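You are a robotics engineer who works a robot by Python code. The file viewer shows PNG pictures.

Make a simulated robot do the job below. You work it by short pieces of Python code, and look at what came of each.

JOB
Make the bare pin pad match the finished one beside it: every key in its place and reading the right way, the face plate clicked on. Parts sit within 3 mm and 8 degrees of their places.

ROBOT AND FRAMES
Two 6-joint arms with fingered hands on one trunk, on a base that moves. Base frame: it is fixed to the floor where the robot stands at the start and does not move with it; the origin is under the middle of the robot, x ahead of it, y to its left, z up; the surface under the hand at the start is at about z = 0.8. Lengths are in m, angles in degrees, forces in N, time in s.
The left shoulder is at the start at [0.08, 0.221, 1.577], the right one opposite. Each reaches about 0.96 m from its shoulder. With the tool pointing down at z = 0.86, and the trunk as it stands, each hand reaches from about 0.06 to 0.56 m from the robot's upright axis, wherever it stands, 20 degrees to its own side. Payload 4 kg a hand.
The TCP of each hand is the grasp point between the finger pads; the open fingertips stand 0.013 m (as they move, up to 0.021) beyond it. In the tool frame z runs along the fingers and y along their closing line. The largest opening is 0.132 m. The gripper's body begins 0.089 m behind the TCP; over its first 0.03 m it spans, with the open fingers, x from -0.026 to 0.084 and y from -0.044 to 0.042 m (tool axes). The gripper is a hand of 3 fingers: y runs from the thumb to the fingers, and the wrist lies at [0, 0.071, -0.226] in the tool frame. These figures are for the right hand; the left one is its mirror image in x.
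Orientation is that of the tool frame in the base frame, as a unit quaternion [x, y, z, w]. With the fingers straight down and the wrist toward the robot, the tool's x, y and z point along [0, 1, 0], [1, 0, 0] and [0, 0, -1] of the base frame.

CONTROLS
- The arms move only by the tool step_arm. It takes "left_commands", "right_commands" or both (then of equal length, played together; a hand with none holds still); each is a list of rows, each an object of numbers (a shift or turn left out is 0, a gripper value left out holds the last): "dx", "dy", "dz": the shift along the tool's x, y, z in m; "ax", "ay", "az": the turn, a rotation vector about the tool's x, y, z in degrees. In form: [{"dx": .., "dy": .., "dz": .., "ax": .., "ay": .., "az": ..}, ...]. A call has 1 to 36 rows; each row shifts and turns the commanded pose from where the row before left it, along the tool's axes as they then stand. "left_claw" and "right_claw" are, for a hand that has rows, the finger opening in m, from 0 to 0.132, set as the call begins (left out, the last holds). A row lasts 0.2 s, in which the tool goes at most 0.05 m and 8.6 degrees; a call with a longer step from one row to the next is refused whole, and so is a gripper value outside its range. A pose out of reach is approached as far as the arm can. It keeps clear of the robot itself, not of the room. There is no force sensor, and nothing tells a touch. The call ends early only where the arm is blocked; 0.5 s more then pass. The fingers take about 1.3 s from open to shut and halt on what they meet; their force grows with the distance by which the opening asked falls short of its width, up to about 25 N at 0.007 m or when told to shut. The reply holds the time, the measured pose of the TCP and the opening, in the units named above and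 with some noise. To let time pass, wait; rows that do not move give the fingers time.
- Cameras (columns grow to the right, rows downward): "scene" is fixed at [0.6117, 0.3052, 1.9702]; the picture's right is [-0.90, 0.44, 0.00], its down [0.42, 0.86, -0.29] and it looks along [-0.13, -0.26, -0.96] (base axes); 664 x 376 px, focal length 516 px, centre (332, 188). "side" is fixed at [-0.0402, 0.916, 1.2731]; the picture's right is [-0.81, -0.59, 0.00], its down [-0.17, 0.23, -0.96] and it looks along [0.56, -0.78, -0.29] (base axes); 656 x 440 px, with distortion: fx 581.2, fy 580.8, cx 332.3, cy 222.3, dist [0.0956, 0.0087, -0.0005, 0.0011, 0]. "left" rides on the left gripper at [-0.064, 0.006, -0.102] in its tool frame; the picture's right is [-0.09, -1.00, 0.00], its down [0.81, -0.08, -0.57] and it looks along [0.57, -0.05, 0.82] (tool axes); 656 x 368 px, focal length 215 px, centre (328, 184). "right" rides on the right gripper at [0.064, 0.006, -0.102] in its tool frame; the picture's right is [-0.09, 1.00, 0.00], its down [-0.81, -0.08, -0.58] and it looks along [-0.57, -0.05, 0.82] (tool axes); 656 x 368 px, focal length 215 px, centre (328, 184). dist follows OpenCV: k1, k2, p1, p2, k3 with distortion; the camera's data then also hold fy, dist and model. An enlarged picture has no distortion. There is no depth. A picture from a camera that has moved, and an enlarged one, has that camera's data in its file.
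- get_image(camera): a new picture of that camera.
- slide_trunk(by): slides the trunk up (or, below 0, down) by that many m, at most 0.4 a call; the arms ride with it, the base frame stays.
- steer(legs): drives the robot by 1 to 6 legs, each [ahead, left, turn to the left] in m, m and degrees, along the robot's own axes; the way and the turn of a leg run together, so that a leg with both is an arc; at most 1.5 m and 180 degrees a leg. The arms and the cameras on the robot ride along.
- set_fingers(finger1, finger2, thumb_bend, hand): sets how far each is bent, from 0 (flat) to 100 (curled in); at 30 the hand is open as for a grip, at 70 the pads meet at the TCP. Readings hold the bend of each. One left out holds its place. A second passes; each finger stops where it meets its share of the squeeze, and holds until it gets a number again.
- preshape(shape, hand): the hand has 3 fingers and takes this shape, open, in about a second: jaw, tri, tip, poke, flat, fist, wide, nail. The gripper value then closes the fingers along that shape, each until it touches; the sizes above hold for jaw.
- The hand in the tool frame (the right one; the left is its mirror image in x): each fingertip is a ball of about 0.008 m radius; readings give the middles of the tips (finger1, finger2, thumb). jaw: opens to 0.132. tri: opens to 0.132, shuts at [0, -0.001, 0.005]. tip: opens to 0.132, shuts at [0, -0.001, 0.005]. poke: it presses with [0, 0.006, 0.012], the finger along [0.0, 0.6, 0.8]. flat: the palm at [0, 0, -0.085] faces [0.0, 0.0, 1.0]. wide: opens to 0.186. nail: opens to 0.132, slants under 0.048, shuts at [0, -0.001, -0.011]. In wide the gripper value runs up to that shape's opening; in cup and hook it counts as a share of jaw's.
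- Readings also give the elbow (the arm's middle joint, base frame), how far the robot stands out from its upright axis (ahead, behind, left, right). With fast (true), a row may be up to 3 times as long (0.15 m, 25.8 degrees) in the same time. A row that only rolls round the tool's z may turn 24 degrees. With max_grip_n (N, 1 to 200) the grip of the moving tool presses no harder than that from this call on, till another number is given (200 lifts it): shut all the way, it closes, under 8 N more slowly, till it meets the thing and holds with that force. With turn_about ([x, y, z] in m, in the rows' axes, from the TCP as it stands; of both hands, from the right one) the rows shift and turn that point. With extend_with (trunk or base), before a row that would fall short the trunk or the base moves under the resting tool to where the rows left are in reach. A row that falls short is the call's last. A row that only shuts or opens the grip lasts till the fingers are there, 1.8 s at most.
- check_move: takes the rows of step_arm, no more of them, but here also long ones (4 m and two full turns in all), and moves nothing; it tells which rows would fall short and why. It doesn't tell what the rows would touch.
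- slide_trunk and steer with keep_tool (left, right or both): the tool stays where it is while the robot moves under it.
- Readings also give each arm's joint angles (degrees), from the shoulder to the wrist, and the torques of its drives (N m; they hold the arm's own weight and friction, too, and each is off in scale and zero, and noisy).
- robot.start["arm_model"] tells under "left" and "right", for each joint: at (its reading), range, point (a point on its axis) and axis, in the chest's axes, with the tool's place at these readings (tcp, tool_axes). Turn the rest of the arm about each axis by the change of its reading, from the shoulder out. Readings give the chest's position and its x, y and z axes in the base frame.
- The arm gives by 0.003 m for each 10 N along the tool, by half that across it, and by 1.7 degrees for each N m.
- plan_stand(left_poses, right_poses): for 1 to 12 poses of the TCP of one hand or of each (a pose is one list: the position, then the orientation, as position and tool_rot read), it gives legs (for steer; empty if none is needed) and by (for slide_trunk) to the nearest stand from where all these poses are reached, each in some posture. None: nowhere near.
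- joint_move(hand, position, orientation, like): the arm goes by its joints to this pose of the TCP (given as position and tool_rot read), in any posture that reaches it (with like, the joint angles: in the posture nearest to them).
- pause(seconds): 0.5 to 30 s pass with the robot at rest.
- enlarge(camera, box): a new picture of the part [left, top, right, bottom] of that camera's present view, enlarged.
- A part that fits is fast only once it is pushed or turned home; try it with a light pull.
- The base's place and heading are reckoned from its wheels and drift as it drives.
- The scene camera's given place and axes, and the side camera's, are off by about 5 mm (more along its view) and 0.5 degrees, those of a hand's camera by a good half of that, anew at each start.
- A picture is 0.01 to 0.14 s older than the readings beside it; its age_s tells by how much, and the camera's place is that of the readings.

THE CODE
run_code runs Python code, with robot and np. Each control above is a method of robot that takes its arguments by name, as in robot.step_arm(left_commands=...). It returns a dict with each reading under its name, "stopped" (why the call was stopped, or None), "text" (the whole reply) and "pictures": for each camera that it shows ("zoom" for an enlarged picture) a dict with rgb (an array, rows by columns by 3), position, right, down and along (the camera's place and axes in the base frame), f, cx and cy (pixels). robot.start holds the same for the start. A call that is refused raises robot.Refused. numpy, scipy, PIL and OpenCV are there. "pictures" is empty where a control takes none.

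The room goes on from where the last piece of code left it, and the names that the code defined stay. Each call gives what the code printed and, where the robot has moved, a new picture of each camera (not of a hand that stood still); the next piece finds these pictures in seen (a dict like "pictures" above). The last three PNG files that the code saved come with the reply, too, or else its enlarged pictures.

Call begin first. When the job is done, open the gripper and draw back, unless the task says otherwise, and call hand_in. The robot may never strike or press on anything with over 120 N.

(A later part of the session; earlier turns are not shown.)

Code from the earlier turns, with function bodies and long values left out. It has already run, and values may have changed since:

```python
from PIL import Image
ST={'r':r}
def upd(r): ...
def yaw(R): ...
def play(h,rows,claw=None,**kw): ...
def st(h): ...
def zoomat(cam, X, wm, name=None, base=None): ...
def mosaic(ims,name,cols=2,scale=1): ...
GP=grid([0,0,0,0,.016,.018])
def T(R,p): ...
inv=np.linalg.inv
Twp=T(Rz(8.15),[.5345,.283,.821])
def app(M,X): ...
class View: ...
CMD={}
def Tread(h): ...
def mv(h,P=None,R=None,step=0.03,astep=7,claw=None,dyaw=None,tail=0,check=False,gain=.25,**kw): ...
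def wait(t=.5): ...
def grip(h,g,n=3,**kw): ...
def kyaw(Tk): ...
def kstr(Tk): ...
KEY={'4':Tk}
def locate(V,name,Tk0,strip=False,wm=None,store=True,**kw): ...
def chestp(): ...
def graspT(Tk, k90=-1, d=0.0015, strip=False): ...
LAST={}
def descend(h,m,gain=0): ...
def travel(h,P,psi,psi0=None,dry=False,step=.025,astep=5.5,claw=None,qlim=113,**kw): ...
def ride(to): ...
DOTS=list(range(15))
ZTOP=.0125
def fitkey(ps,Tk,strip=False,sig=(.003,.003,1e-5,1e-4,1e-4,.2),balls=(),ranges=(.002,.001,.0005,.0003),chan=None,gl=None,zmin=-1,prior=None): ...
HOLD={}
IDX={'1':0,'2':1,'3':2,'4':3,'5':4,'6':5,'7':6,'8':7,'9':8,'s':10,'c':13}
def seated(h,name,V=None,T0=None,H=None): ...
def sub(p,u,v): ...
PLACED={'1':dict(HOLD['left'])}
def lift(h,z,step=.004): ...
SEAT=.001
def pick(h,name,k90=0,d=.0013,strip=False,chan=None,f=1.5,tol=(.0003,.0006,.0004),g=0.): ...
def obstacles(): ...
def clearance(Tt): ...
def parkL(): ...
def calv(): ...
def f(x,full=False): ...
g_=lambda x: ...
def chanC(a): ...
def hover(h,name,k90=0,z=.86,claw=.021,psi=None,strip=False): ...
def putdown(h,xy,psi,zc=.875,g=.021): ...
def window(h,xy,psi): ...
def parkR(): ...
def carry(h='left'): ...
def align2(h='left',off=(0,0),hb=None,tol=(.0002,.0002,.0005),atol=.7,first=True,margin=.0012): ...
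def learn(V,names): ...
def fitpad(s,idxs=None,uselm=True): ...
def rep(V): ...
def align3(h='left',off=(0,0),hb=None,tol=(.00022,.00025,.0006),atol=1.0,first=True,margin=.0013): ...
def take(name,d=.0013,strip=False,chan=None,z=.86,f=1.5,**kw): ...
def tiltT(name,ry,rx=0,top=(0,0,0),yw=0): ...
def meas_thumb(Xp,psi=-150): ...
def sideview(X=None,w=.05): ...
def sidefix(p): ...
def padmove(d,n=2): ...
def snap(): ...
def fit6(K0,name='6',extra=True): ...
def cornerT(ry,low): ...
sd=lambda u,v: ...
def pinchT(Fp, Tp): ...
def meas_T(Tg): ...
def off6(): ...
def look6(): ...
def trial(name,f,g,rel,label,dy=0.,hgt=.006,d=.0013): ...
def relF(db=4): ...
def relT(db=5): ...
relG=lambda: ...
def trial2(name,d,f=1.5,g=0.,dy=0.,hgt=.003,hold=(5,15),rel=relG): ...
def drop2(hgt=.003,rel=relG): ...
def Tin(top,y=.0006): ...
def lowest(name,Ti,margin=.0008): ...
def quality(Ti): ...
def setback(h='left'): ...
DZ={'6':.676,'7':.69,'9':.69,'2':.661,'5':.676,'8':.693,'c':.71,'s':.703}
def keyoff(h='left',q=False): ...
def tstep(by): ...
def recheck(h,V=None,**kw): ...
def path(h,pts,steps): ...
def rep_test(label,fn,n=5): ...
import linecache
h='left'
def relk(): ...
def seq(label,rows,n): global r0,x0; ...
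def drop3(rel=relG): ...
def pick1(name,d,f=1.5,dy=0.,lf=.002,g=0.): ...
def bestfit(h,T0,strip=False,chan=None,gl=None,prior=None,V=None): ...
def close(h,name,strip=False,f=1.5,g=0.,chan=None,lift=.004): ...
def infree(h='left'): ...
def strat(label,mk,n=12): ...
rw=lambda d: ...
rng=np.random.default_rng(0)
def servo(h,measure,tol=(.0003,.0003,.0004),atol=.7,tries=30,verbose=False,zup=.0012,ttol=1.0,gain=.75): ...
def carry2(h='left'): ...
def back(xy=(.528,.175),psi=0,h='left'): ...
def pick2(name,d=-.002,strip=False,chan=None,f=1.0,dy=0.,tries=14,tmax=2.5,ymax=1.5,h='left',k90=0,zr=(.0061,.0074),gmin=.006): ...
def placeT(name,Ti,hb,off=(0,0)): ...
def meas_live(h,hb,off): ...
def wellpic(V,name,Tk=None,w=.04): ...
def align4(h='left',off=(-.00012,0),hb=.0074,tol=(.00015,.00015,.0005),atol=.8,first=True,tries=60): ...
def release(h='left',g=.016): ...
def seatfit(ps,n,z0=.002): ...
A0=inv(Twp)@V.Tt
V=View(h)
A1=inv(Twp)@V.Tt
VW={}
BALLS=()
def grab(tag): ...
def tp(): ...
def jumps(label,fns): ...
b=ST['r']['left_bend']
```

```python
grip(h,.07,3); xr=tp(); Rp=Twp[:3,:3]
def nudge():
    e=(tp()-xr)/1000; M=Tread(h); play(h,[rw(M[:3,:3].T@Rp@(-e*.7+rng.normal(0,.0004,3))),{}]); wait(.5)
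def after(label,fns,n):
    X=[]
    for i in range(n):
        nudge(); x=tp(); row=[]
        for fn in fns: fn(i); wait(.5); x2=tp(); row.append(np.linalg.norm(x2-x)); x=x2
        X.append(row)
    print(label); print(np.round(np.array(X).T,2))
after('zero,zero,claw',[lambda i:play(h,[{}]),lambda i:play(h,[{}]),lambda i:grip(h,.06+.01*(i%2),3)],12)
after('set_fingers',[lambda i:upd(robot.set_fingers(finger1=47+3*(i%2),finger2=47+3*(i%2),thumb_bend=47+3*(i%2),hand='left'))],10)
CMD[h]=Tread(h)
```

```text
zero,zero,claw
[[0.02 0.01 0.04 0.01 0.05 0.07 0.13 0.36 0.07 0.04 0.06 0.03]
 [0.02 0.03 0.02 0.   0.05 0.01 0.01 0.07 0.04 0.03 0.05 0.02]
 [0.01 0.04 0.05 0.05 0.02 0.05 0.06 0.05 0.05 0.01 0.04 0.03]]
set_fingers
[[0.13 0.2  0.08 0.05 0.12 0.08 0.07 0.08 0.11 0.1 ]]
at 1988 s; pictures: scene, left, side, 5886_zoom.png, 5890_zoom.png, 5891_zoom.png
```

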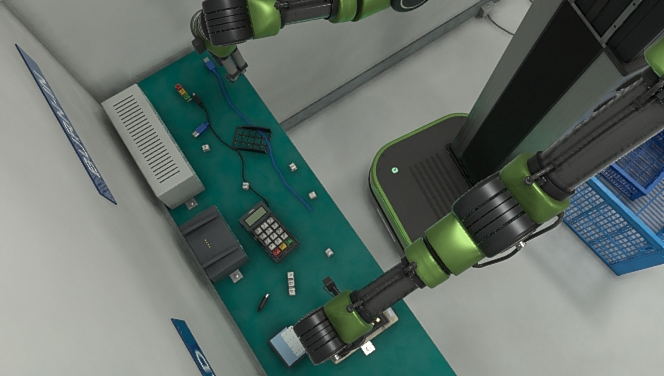

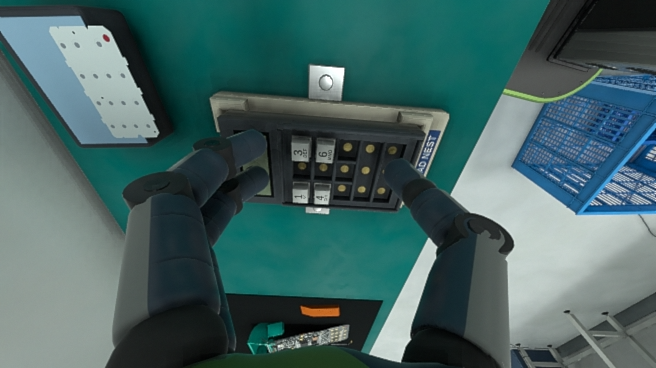

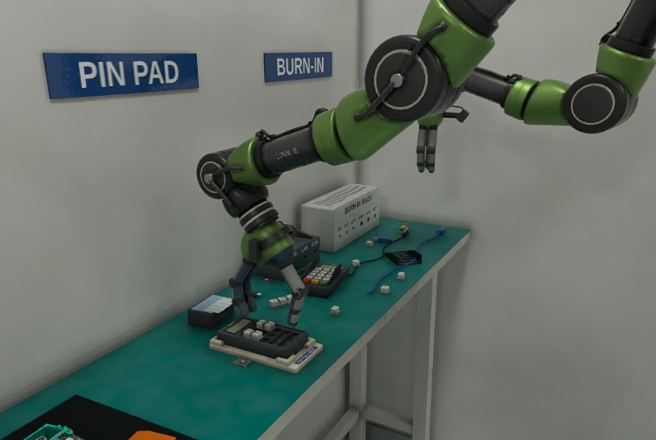

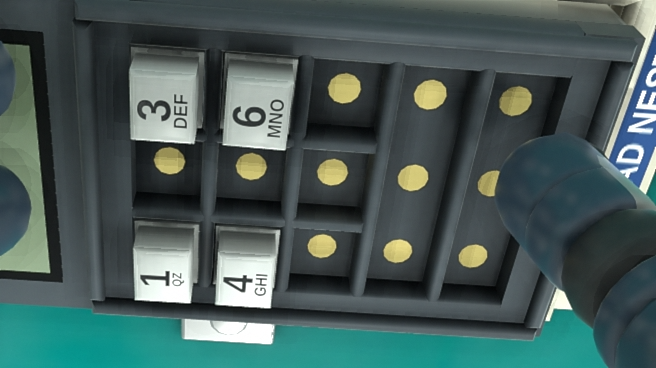

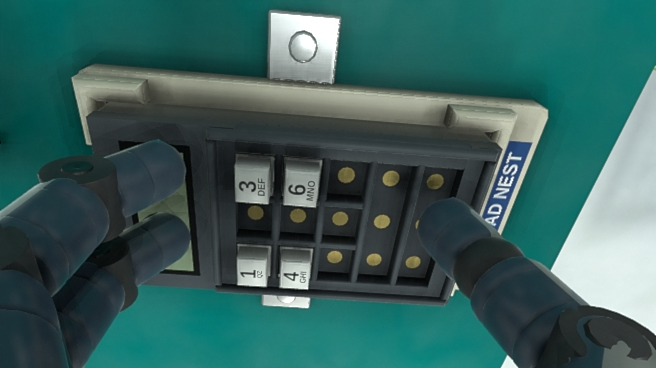

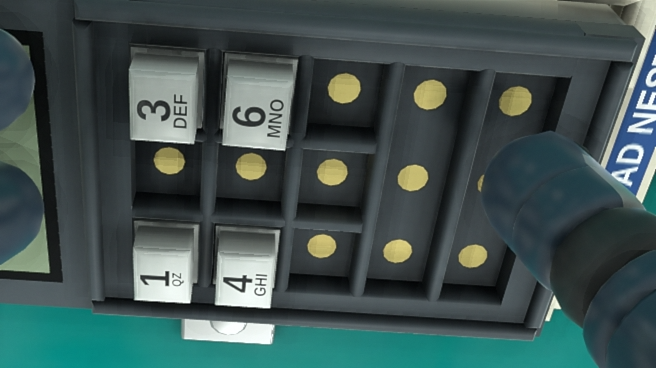

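```python
grip(h,.075,4); wait(); a=tp(); grip(h,.008,6); wait(); b=tp(); V=View(h); rep(V); grip(h,.075,6); wait(); c=tp(); print('closed-open',b-a,'again',c-a)
for tag,psi,P in (('b',-60,[.55,.283,.875]),('c',-150,[.55,.283,.875]),('d',80,[.55,.283,.875])):
    if tag=='b': lift(h,.862,.006); ride(1.555)
    if tag=='d': travel(h,P,-60); travel(h,P,psi)
    else: travel(h,P,psi)
    wait(); grab(tag)
for n in PLACED: print('all',n,*seatfit([VW[t][n] for t in VW],n))
mosaic([VW[t]['all']['rgb'] for t in VW],'m.png')
```

```text
(5, 9) 0.153 [551.91 268.18 857.12] {'d4': [0.0, -0.2], 'd8': [0.1, 0.0], 'd11': [-0.0, -0.0], 'd13': [-0.2, -0.2], 'd14': [-0.1, -0.1], 'L1': [-0.4, 0.7], 'L5': [0.2, 0.7], 'L6': [0.1, 0.7], 'L7': [0.1, 0.4], 'L9': [0.5, 2.0], 'L11': [0.0, 0.7], 'L12': [0.6, 0.0], 'L13': [1.3, 2.0], '40': [0.1, 0.1]}
closed-open [ 0.0526 -0.0281 -0.0134] again [ 0.0169 -0.0095  0.0167]
b (9, 9) 0.127
   1 [-0.37 -0.24 14.16] 1.5 (0.037, 224, 225)
   4 [-0.42 -0.29 14.13] 0.8 (0.031, 225, 225)
   3 [-0.49 -0.18 14.61] 0.1 (0.043, 181, 216)
   6 [-0.94 -0.41 15.47] -0.3 (0.063, 204, 214)
c (10, 10) 0.155
   1 [ 0.96 -1.2  10.43] 0.5 (0.02, 175, 225)
   4 [ 0.35 -1.   11.49] -0.1 (0.011, 175, 224)
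   3 [-0.04  0.14 13.67] -0.3 (0.013, 152, 225)
   6 [-0.23  0.45 14.42] -1.3 (0.012, 157, 224)
d (10, 7) 0.119
   1 [ 0.24 -0.32 14.52] -0.4 (0.057, 222, 224)
   4 [ 0.57 -0.5  15.02] -0.6 (0.041, 223, 224)
   3 [-0.55 -0.38 11.9 ] -0.0 (0.022, 160, 171)
   6 [-1.25 -0.47 10.96] -0.9 (0.027, 160, 177)
all 1 [-0.1   0.08 13.41] 0.6 (0.05, 802, 895)
all 4 [-0.12 -0.14 13.61] 0.9 (0.053, 738, 854)
all 3 [ 0.06 -0.12 13.32] 0.1 (0.037, 715, 831)
all 6 [-0.07 -0.16 13.29] -1.5 (0.072, 644, 851)
at 2016 s; pictures: scene, right, left, side, m.png
```

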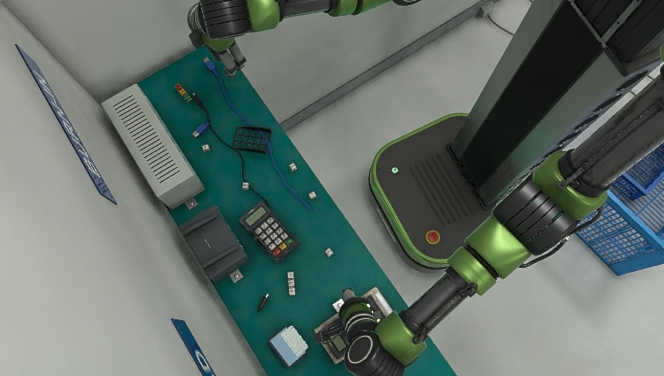

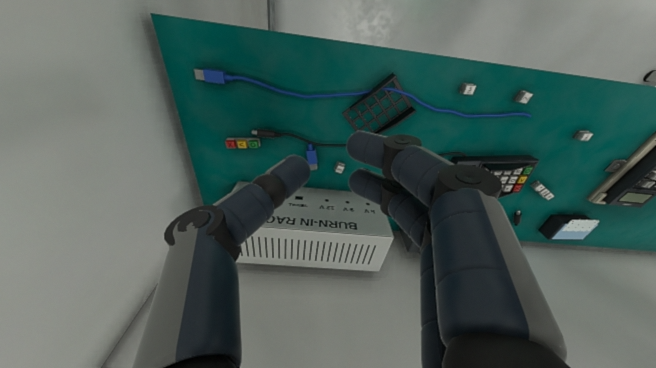

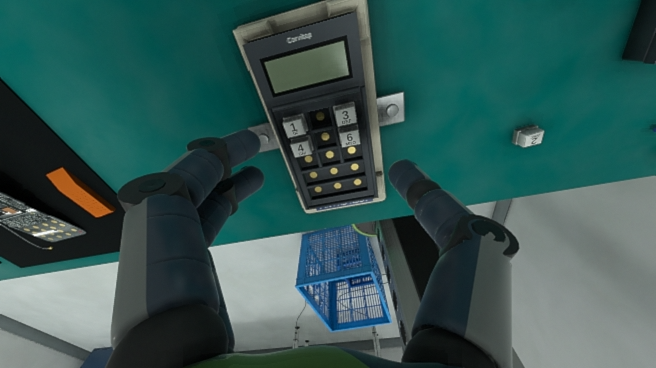

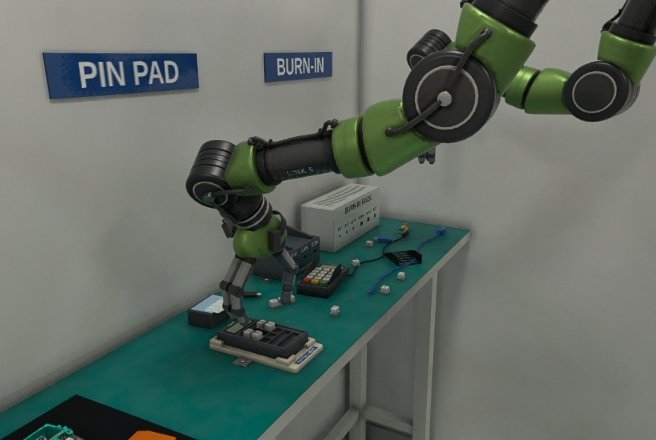

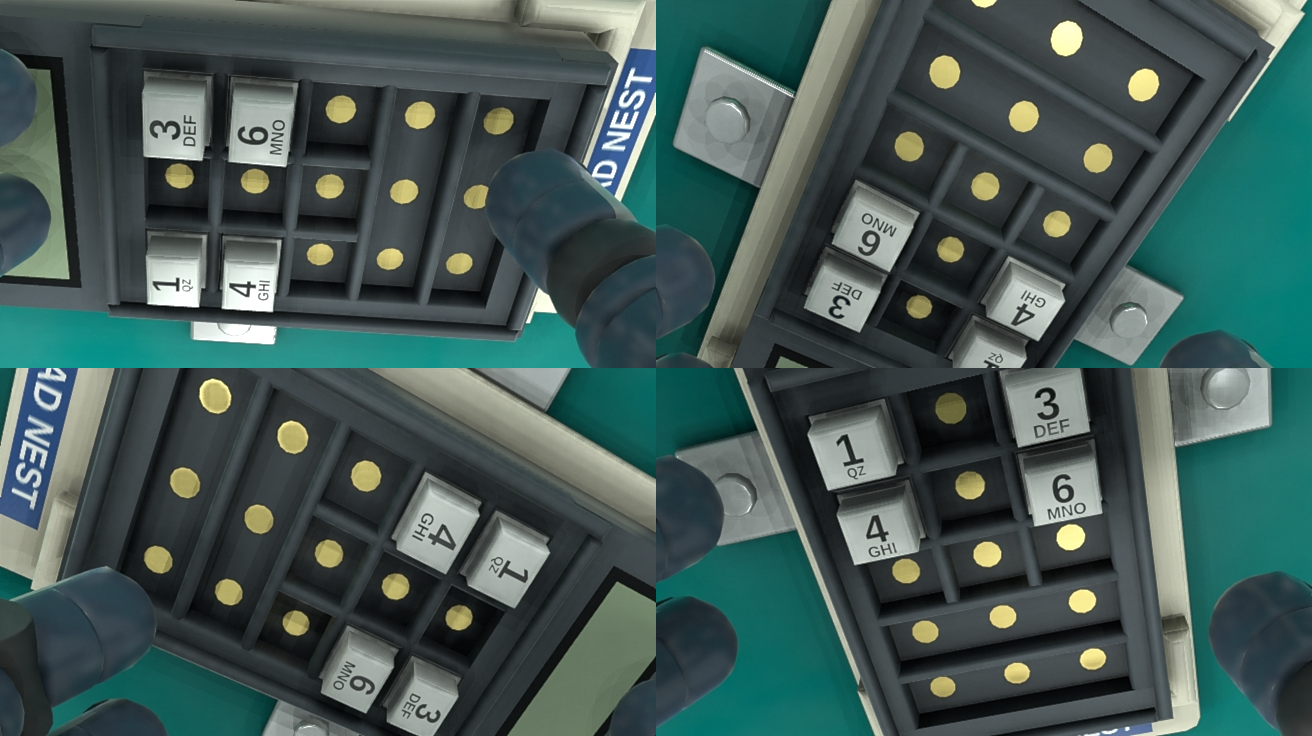

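```python
def goto_key(name,h='left',k90=0,psi=None,claw=.02,strip=False,via=None):
    G=graspT(KEY[name],k90); psi=yaw(G[:3,:3]) if psi is None else psi; w=window(h,G[:2,3],psi); dz=min(max((w[0]+w[1])/2,w[1]-.035),.715); print('window',w,dz)
    if chestp()[2]-dz<.872: ride(.872+dz)
    z=chestp()[2]-dz; ps=yaw(CMD[h][:3,:3])
    if CMD[h][2,3]<.868: ride(chestp()[2]+.87-CMD[h][2,3]); z=chestp()[2]-dz
    if via is not None: travel(h,np.r_[via[:2],max(z,CMD[h][2,3])],via[2],claw=claw)
    travel(h,np.r_[G[:2,3],z],psi,claw=claw); wait()
    V=View(h,False); Tk,a=locate(V,name,KEY[name],strip,chan=chanC if name=='c' else None,ranges=(.004,.002,.001,.0005,.0003))
    ride(chestp()[2]+.833-CMD[h][2,3]); wait(); return a
def carry2(h='left'):
    H=HOLD[h]; G=placeT(H['name'],H['Ti'],.0185); z=G[2,3]; cz=z+DZ[H['name']]+.005
    by=max(cz-chestp()[2],z-CMD[h][2,3]); ride(chestp()[2]+by); ex=chestp()[2]-cz; G[2,3]+=ex
    ps=yaw(CMD[h][:3,:3]); pg=yaw(G[:3,:3])
    if abs(ps-pg)>65: travel(h,G[:3,3]+[0,0,.003],pg+60*np.sign(ps-pg),step=.015,astep=4)
    travel(h,G[:3,3],pg,step=.015,astep=4)
    if ex>.003: ride(cz)
    wait()
travel(h,[.53,.2,.885],-50,claw=.02)
goto_key('7'); st(h); ok=pick2('7'); print(ok)
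if ok: infree(); carry2(); keyoff()
```

```text
window (0.59, 0.71) 0.6749999999999999
7 [503.52 -22.08 800.3 ] yaw -88.0 tilt [0. 0.] (0.019, 196, 197)
left [ 0.5046 -0.0197  0.8318] yaw -88.74 z [-0.0001  0.006  -1.    ] gap 0.0208 q [-36.4, 28.0, 0.0, 44.9, -31.2, -98.8, -49.9] chest [0.0032, -0.0015, 1.509] t 2027.0
pre [0.24 0.92 7.04] held [0.15 0.59 6.93] yaw 0.7 tilt [ 0.3 -3. ] (0.012, 225, 228) gap 0.0071 y [ 11.6  12.3 -12.1] z [5.  5.4 4.3]
7 [503.22 -23.3  800.3 ] yaw -86.0 tilt [-0.  0.] (0.025, 197, 206)
pre [-0.01  1.25  6.93] held [-0.15  2.06  6.95] yaw 0.8 tilt [-1.7  4.3] (0.011, 243, 247) gap 0.0057 y [ 13.2  12.9 -11.1] z [6.  4.9 4.3]
7 [502.18 -22.56 800.3 ] yaw -87.2 tilt [-0. -0.] (0.034, 246, 247)
pre [-0.04  1.27  6.99] held [0.24 1.04 6.95] yaw -0.4 tilt [ 1.3 -0.9] (0.008, 219, 225) gap 0.005 y [ 12.4  11.4 -11.6] z [6.4 5.5 3.7]
7 [501.94 -22.8  800.3 ] yaw -85.7 tilt [-0. -0.] (0.026, 194, 207)
pre [0.19 1.28 7.04] held [0.26 0.67 6.85] yaw 0.8 tilt [-0.2 -0.6] (0.016, 220, 231) gap 0.0068 y [ 11.9  11.1 -12.4] z [4.9 5.2 4. ]
True
top [-0.03  0.69  6.43] yaw 0.8 [-0.6 -0.7] (0.008, 219, 232) 0.0068 2079.5
key off well [ 1.16 -0.28 17.77] yaw -0.1 tilt [-0.8 -0. ] | top in hand [0.32 0.72 6.94] (0.012, 199, 222) (10, 10) 0.155 chest 1.552 gap 0.0068
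at 2090 s; pictures: scene, left, side, m1.png
```

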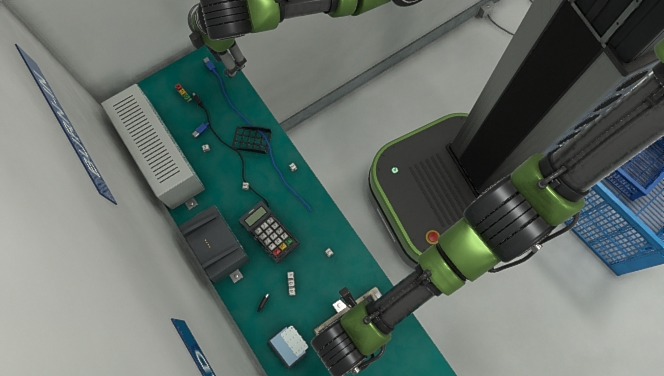

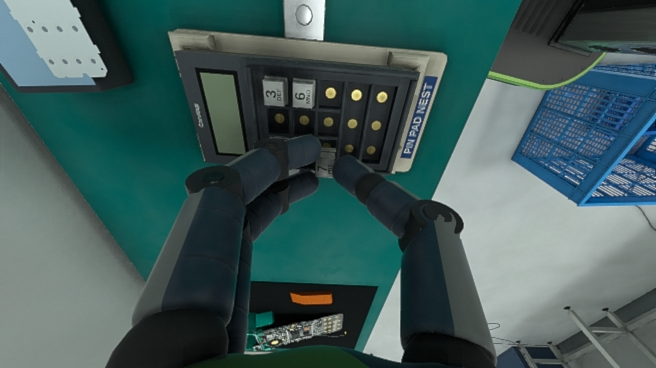

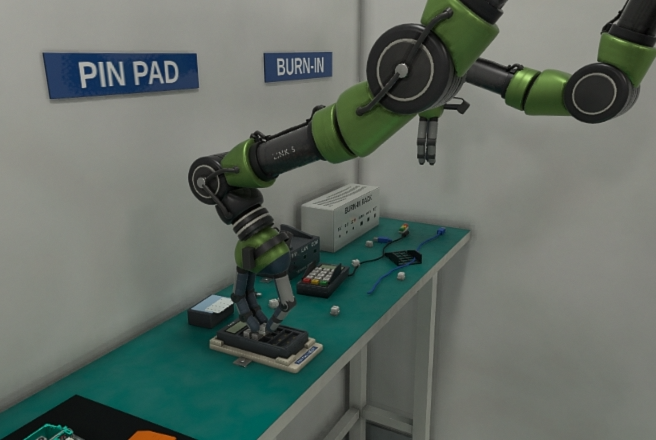

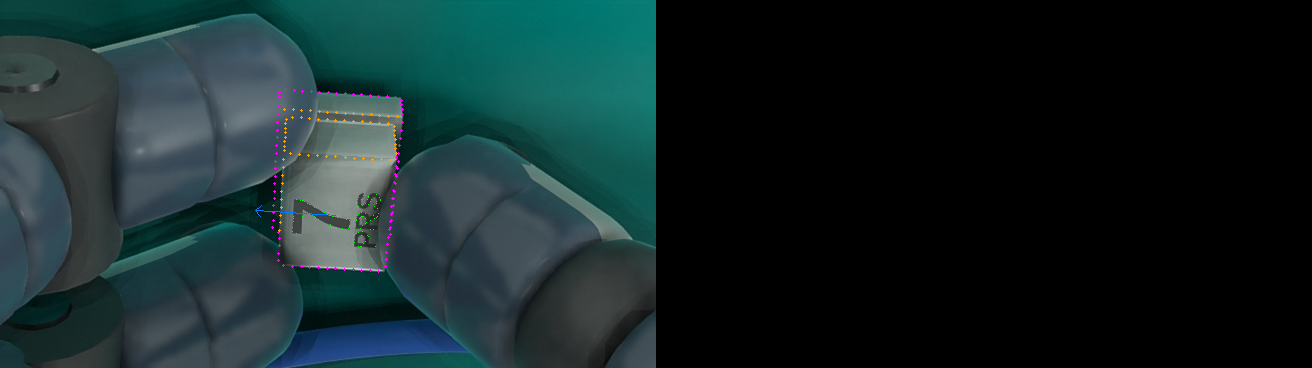

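```python
def blend(h='left',xs=None):
    H=HOLD[h]; Ti=H['Ti']; top=app(Ti,[0,0,.0123]); V=View(h,False); p=V.z(app(V.Tt@Ti,[0,0,.007]),.05); cam=app(inv(V.Tt),p['position']); ray=top-cam
    xs=[top[0]]+list(xs); x=(sum(xs)/.2**2+(-.00005)/.15**2)/(len(xs)/.2**2+1/.15**2)
    Ti=Ti.copy(); Ti[:3,3]+=ray*(x-top[0])/ray[0]; H['Ti']=Ti; print('top now',np.round(app(Ti,[0,0,.0123])*1000,2))
def align4(h='left',off=(-.00015,0),hb=.0065,tol=(.00016,.00014,.0005),atol=.9,first=True,tries=80,margin=.0007):
    H=HOLD[h]; lo=lowest(H['name'],H['Ti'],margin); hb=max(hb,lo); print('hb',round(hb,4),'lowest',round(lo,4))
    if first:
        descend(h,meas_live(h,.0175,off)); ride(chestp()[2]-.006); descend(h,meas_live(h,hb+.0025,off))
    m=meas_live(h,hb,off); n=0
    for rep_ in range(5):
        ok=servo(h,m,tol=tol,atol=atol,tries=tries); n+=LAST['tries']
        if not ok: break
        play(h,[{}]*3); wait(); ok=servo(h,m,tol=np.array(tol)*1.25,atol=atol*1.1,tries=1)
        if ok: break
    V=LAST['V']
    for Ti in(H['Ti'],LAST['Ti']):
        Tk=inv(Twp)@V.Tt@Ti; Tk[:3,3]-=GP[IDX[H['name']]]; print(ok,n,V.n,round(V.err,3),'key off its well',kstr(Tk),LAST['e'])
    a=wellpic(V,H['name'],V.Tt@H['Ti']); ps,_=zoomat('side',app(Twp,GP[IDX[H['name']]]+[0,0,.012]),.08)
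    Image.fromarray(a).save('z0.png'); Image.fromarray(ps['rgb']).save('z1.png'); return ok
blend(xs=[-.00003]); print(align4())
```

```text
top now [0.04 0.69 6.48]
hb 0.0073 lowest 0.0073
True 27 (8, 9) 0.143 key off its well [-0.23  0.14  7.57] yaw -0.1 tilt [-0.7 -0.3] (0.012, 218, 224)
True 27 (8, 9) 0.143 key off its well [-0.02  0.27  7.54] yaw 0.2 tilt [-1.9 -0.7] (0.012, 218, 224)
True
at 2126 s; pictures: scene, right, left, side, z0.png, z1.png
```

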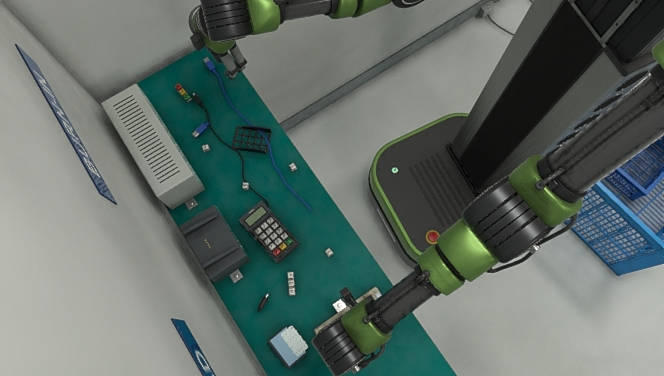

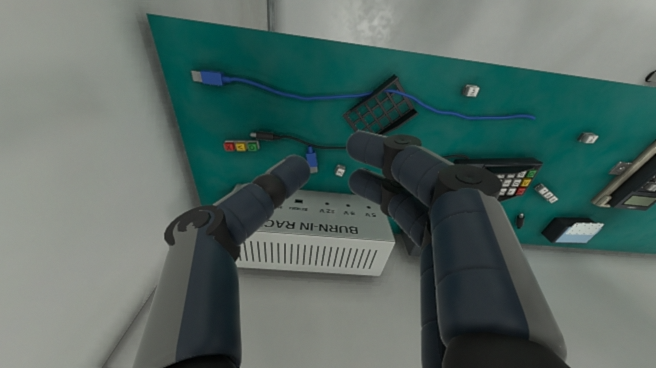

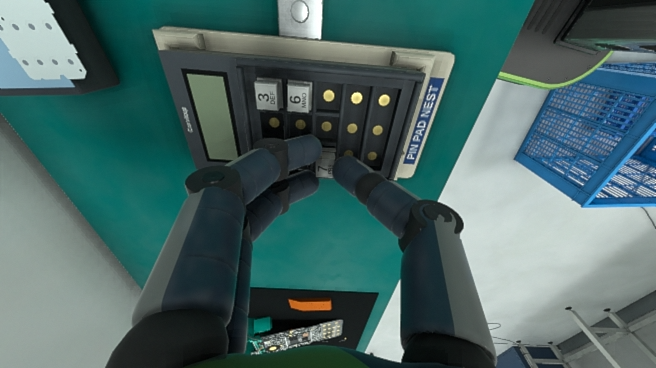

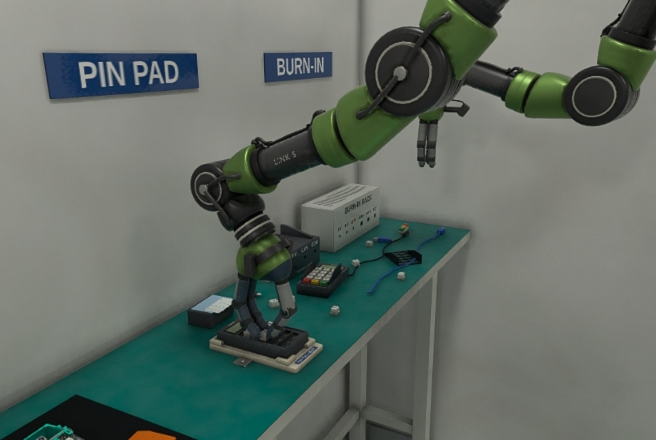

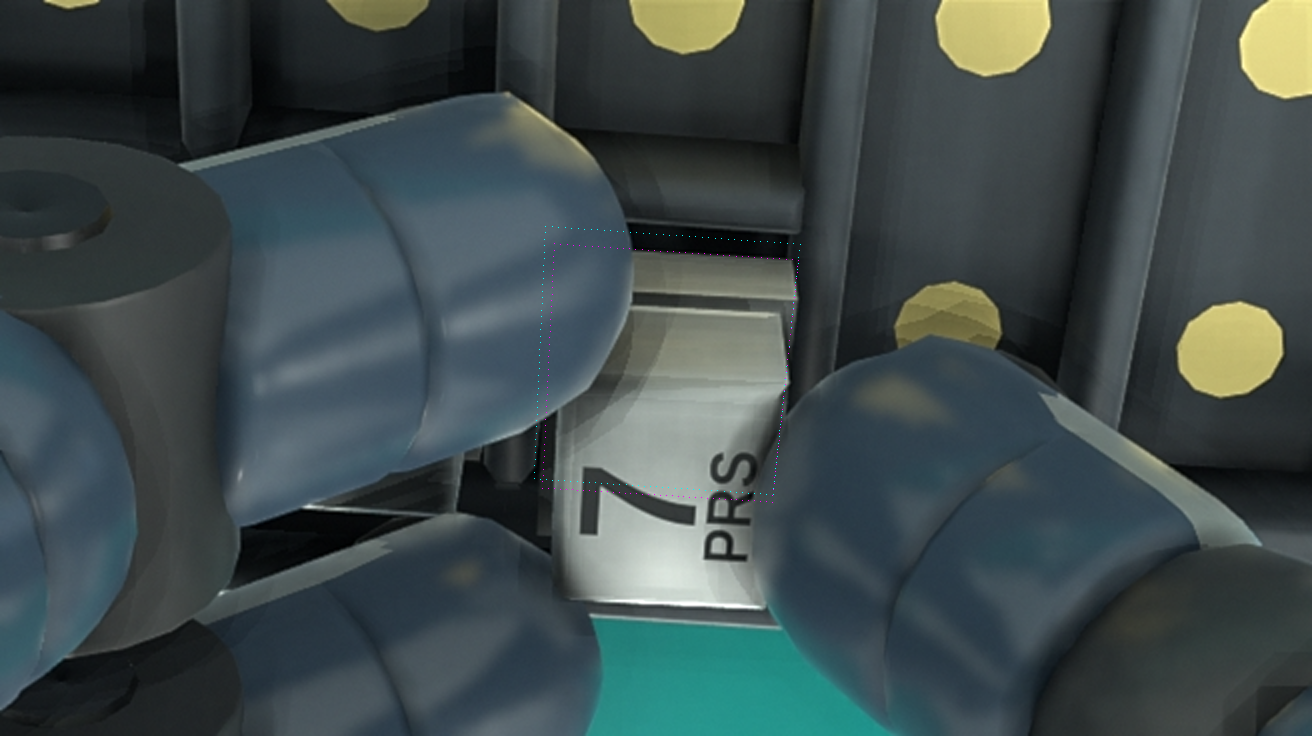

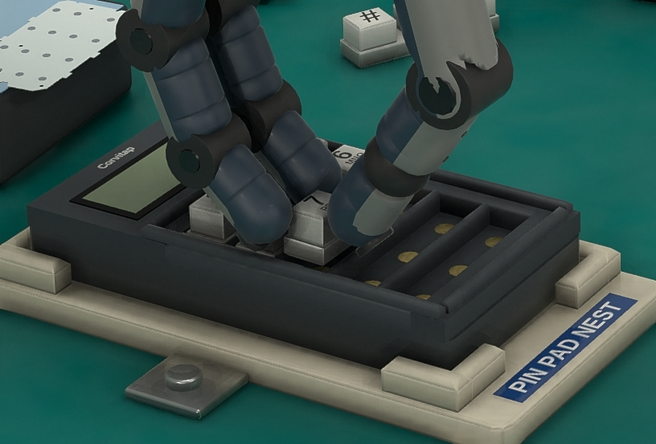

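```python
ok=align4(off=(-.00018,-.00012),first=False,margin=.0005)
if ok: release()
```

```text
hb 0.0071 lowest 0.0071
True 5 (8, 9) 0.136 key off its well [-0.25 -0.08  7.38] yaw -0.1 tilt [-0.7 -0.3] (0.011, 219, 225)
True 5 (8, 9) 0.136 key off its well [-0.03  0.03  7.37] yaw 0.2 tilt [-2.  -0.7] (0.011, 219, 225)
7 rel. to seat: top [ 0.12 -0.27  1.7 ] yaw -0.3 tilt [-0.1 -0.2] (0.012, 172, 172)
at 2136 s; pictures: scene, left, side, z0.png, z1.png, m.png
```

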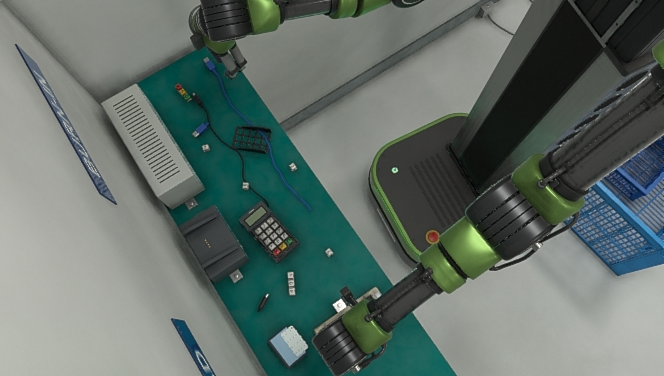

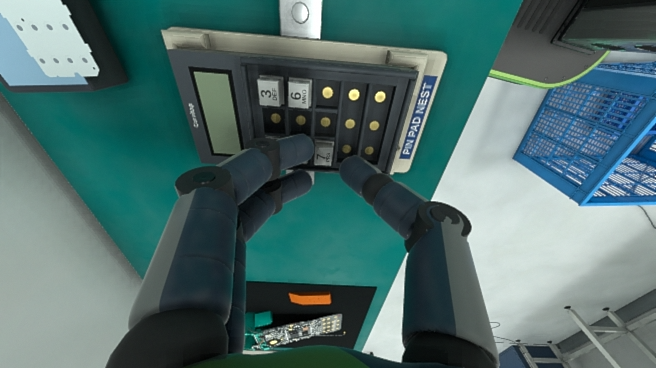

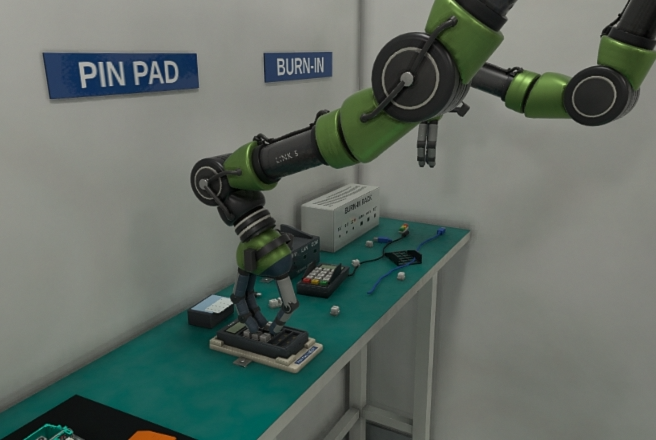

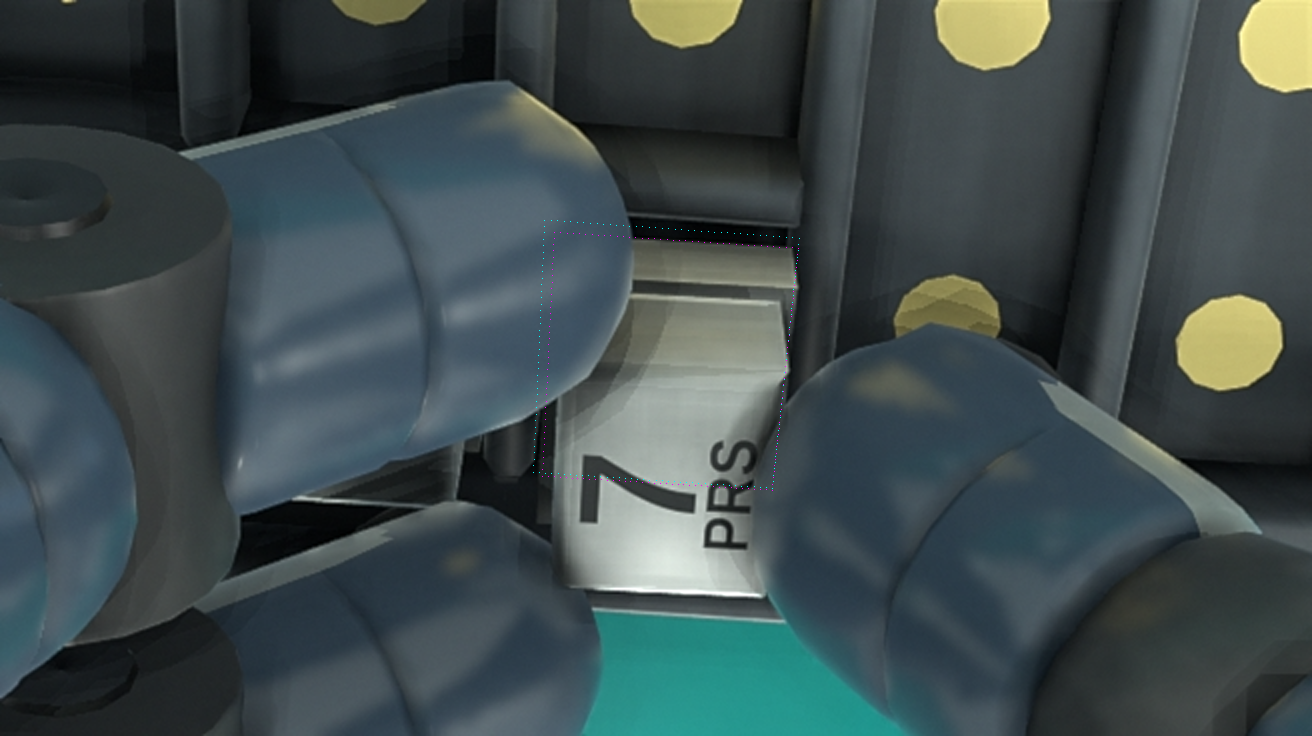

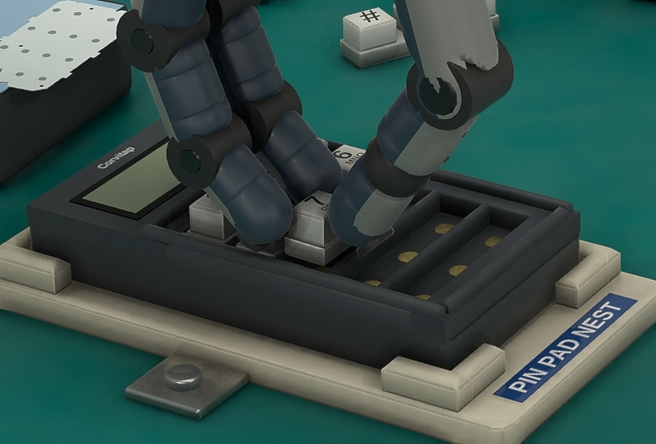

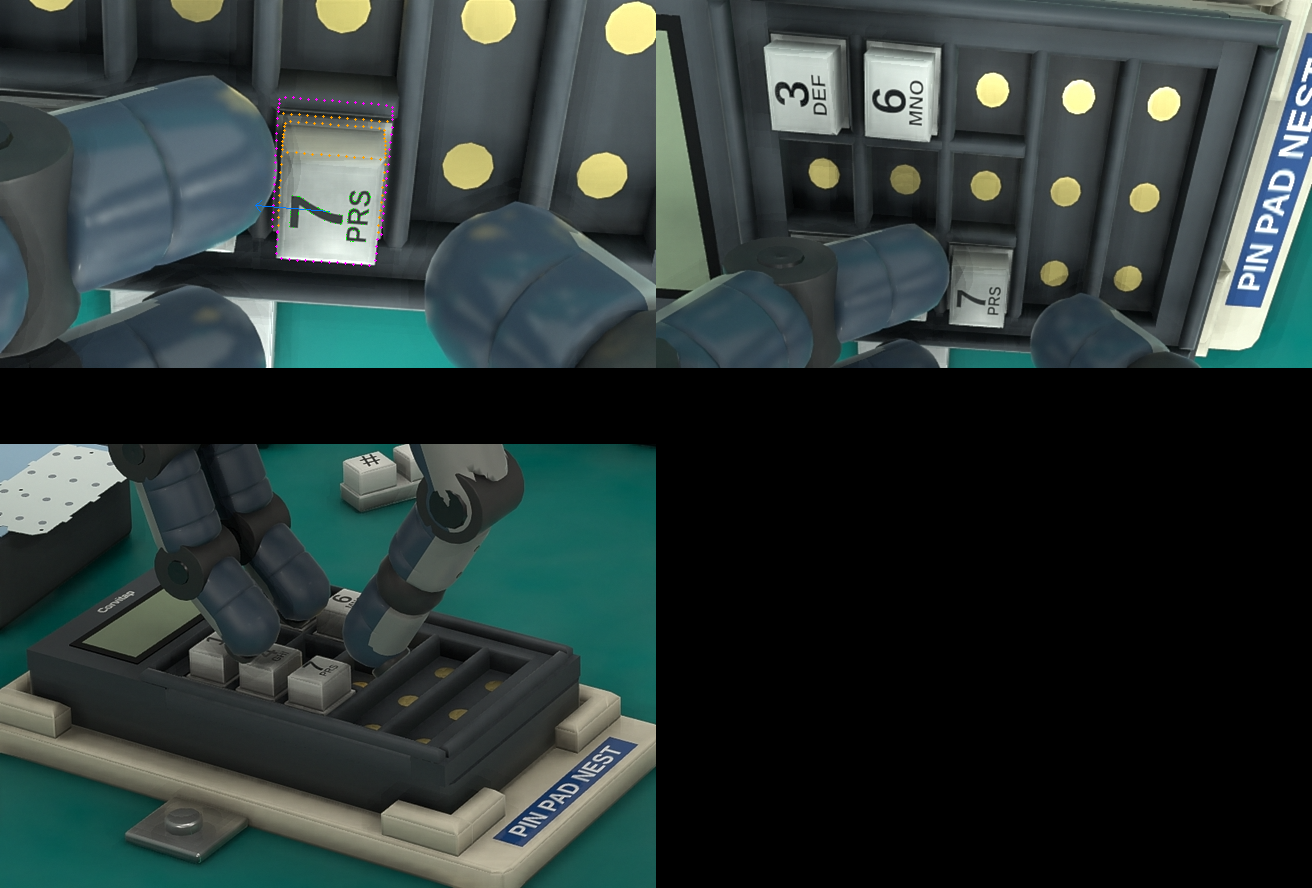

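```python
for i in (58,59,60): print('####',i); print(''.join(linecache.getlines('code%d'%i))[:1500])
print(ZTOP,SEAT)
grip(h,.075,6); wait(); V=View(h); SEAT0=SEAT; SEAT=.01338-ZTOP; learn(V,'13467'); SEAT=SEAT0; V=View(h); rep(V)
grip(h,.02,5)
for n,k90 in(('9',2),('8',2),('c',0)):
    G=graspT(KEY[n],k90); print(n,yaw(G[:3,:3]),window('right',G[:2,3],yaw(G[:3,:3])))
for xy in((.535,.05),(.503,-.025),(.52,.01),(.54,-.06)):
    print(xy,[(ps,window('right',xy,ps)) for ps in(-110,-90,-70,100,115)],'| L',[(ps,window('left',xy,ps)) for ps in(-110,-90,-70)])
```

```text
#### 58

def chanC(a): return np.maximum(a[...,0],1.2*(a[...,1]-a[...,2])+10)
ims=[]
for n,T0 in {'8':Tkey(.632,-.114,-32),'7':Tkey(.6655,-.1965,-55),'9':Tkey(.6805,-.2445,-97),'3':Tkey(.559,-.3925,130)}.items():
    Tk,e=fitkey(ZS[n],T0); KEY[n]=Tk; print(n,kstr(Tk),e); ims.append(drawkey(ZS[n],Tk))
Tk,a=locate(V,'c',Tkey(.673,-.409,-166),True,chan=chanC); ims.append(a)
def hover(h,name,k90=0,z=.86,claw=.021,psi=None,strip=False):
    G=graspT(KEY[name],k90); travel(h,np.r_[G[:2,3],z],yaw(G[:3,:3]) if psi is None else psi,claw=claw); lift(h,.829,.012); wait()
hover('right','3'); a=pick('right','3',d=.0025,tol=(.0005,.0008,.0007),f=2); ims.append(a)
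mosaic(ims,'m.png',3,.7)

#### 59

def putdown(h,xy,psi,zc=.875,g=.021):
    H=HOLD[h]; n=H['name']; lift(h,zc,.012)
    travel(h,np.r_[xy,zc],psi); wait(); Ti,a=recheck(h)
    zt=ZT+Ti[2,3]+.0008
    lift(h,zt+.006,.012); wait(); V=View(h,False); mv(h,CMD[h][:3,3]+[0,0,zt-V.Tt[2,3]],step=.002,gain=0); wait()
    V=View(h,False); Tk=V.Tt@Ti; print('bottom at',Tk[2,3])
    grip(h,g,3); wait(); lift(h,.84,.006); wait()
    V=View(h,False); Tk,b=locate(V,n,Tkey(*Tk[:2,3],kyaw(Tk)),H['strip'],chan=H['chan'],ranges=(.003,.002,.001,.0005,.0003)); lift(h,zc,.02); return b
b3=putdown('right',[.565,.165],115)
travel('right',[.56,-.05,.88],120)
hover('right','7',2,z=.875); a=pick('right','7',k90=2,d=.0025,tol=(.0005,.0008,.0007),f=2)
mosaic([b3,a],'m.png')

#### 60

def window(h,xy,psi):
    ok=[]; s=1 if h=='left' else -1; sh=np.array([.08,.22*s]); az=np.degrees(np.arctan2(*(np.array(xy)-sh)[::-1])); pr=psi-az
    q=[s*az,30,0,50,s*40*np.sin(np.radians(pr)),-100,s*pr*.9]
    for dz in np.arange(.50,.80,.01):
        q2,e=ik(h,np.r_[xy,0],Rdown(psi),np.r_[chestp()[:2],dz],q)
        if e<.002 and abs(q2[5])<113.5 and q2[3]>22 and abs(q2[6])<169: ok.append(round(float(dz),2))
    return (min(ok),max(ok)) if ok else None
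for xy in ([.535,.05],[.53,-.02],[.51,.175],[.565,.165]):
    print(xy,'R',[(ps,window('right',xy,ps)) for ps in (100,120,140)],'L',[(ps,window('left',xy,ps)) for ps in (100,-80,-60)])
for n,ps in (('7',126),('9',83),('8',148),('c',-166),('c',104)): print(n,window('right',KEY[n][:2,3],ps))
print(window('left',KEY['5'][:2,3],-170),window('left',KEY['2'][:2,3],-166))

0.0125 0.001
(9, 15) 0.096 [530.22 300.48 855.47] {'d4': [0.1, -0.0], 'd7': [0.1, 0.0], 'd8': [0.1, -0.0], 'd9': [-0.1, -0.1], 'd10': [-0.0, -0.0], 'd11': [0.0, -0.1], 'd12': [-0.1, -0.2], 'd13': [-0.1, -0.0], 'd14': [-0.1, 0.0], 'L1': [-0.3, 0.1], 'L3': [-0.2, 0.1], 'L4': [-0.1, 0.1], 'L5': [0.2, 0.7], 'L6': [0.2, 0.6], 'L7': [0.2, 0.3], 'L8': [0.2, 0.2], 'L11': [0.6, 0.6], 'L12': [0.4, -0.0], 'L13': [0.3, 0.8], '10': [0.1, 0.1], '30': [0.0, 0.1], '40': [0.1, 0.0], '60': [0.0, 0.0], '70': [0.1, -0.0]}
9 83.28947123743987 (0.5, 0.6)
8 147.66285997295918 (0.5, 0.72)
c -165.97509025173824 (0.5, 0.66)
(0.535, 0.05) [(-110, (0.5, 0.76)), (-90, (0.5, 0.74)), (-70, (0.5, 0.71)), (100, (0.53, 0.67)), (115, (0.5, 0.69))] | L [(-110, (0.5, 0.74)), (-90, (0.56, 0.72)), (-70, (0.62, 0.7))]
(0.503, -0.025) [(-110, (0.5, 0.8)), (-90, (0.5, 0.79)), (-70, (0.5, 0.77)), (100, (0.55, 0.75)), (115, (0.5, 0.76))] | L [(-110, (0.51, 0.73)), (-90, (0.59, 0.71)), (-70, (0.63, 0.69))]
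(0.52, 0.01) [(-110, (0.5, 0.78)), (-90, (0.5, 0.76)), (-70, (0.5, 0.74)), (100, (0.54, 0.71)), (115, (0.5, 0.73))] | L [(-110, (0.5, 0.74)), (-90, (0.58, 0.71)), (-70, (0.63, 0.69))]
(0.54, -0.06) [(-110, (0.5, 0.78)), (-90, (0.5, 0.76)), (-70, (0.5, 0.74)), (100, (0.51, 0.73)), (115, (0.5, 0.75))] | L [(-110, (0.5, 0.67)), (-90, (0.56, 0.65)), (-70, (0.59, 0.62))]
at 2141 s; pictures: scene, left, side, 6377_zoom.png, 6379_zoom.png, 6380_zoom.png
```

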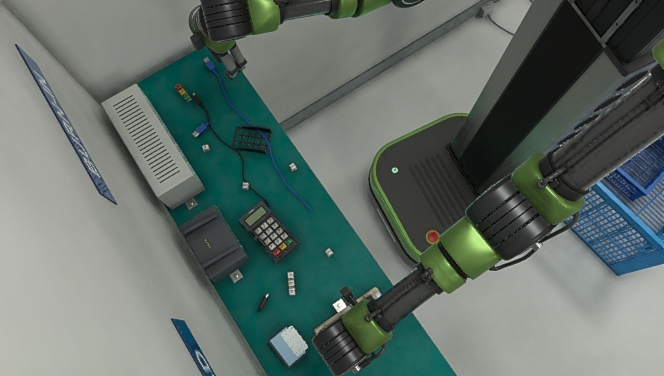

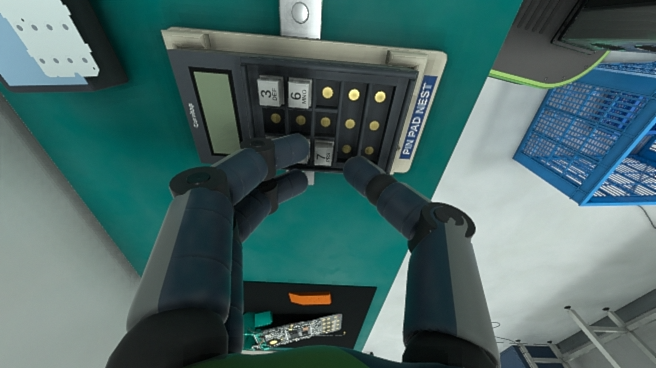

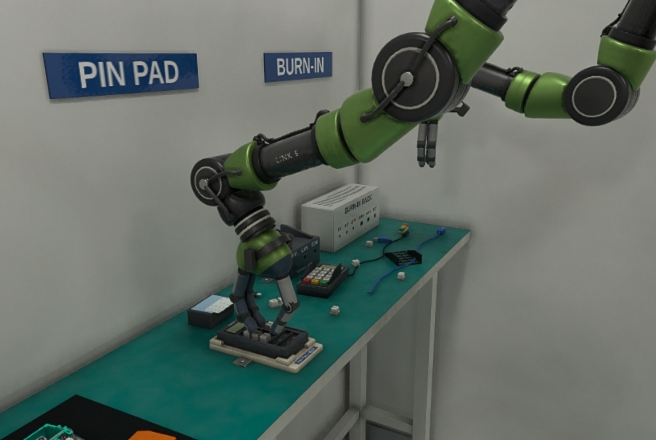

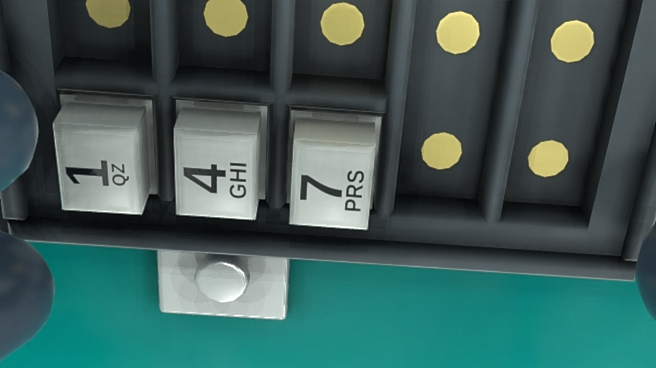

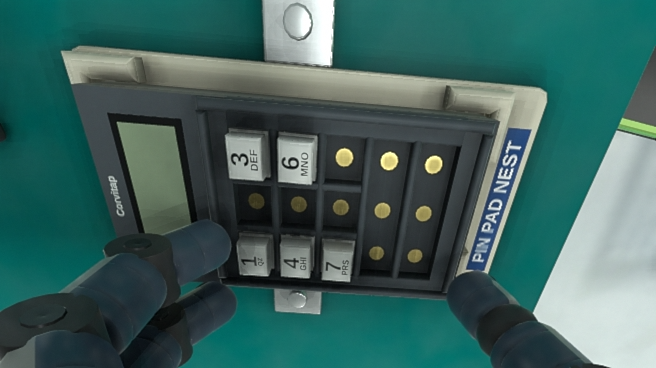

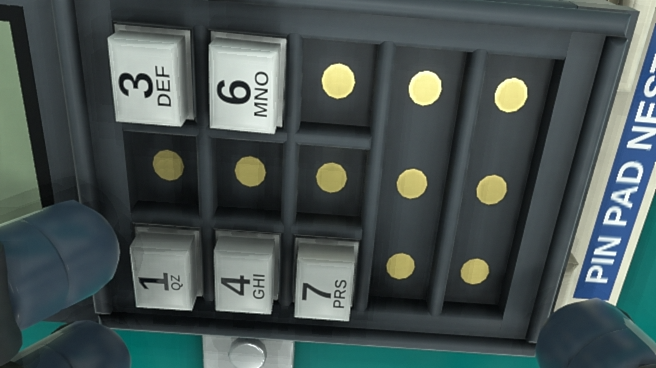

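```python
ride(chestp()[2]+.012); travel('left',[.54,.31,.878],85); travel('left',[.51,.37,chestp()[2]-.52],115); st('left'); st('right')
ride(1.405); st('left'); st('right')
hover('right','9',2,z=.878); a=pick('right','9',k90=2,d=.0025,tol=(.0005,.0007,.0006),f=2); mosaic([a],'m.png')
```

```text
left [0.511  0.3712 1.0383] yaw 114.96 z [ 0.0048 -0.003  -1.    ] gap 0.0193 q [28.5, 11.8, 0.0, 95.5, 42.1, -105.1, 98.7] chest [0.0044, -0.0001, 1.5581] t 2146.9
right [ 0.5599 -0.2995  1.0348] yaw 109.92 z [-0.001   0.0059 -1.    ] gap 0.02 q [1.8, 12.1, 0.0, 94.9, -36.3, -89.8, -117.1] chest [0.0044, -0.0001, 1.5581] t 2146.9
left [0.512  0.3715 0.886 ] yaw 115.07 z [ 0.0048 -0.003  -1.    ] gap 0.0193 q [28.4, 11.9, 0.0, 95.5, 42.1, -105.2, 98.8] chest [0.0037, 0.0005, 1.4049] t 2149.3
right [ 0.5592 -0.2992  0.8838] yaw 109.92 z [-0.001   0.0059 -1.    ] gap 0.02 q [1.8, 12.1, 0.0, 95.1, -36.2, -89.9, -117.2] chest [0.0037, 0.0005, 1.4049] t 2149.3
pre [-0.08  1.53  1.85] held [-0.18  1.58  1.74] yaw 179.3 tilt [-0.3  4.6] (0.006, 227, 233) gap 0.0072 y [ 10.5  11.9 -11.8] z [5.2 5.3 4.8]
at 2160 s; pictures: scene, right, left, side, m.png
```

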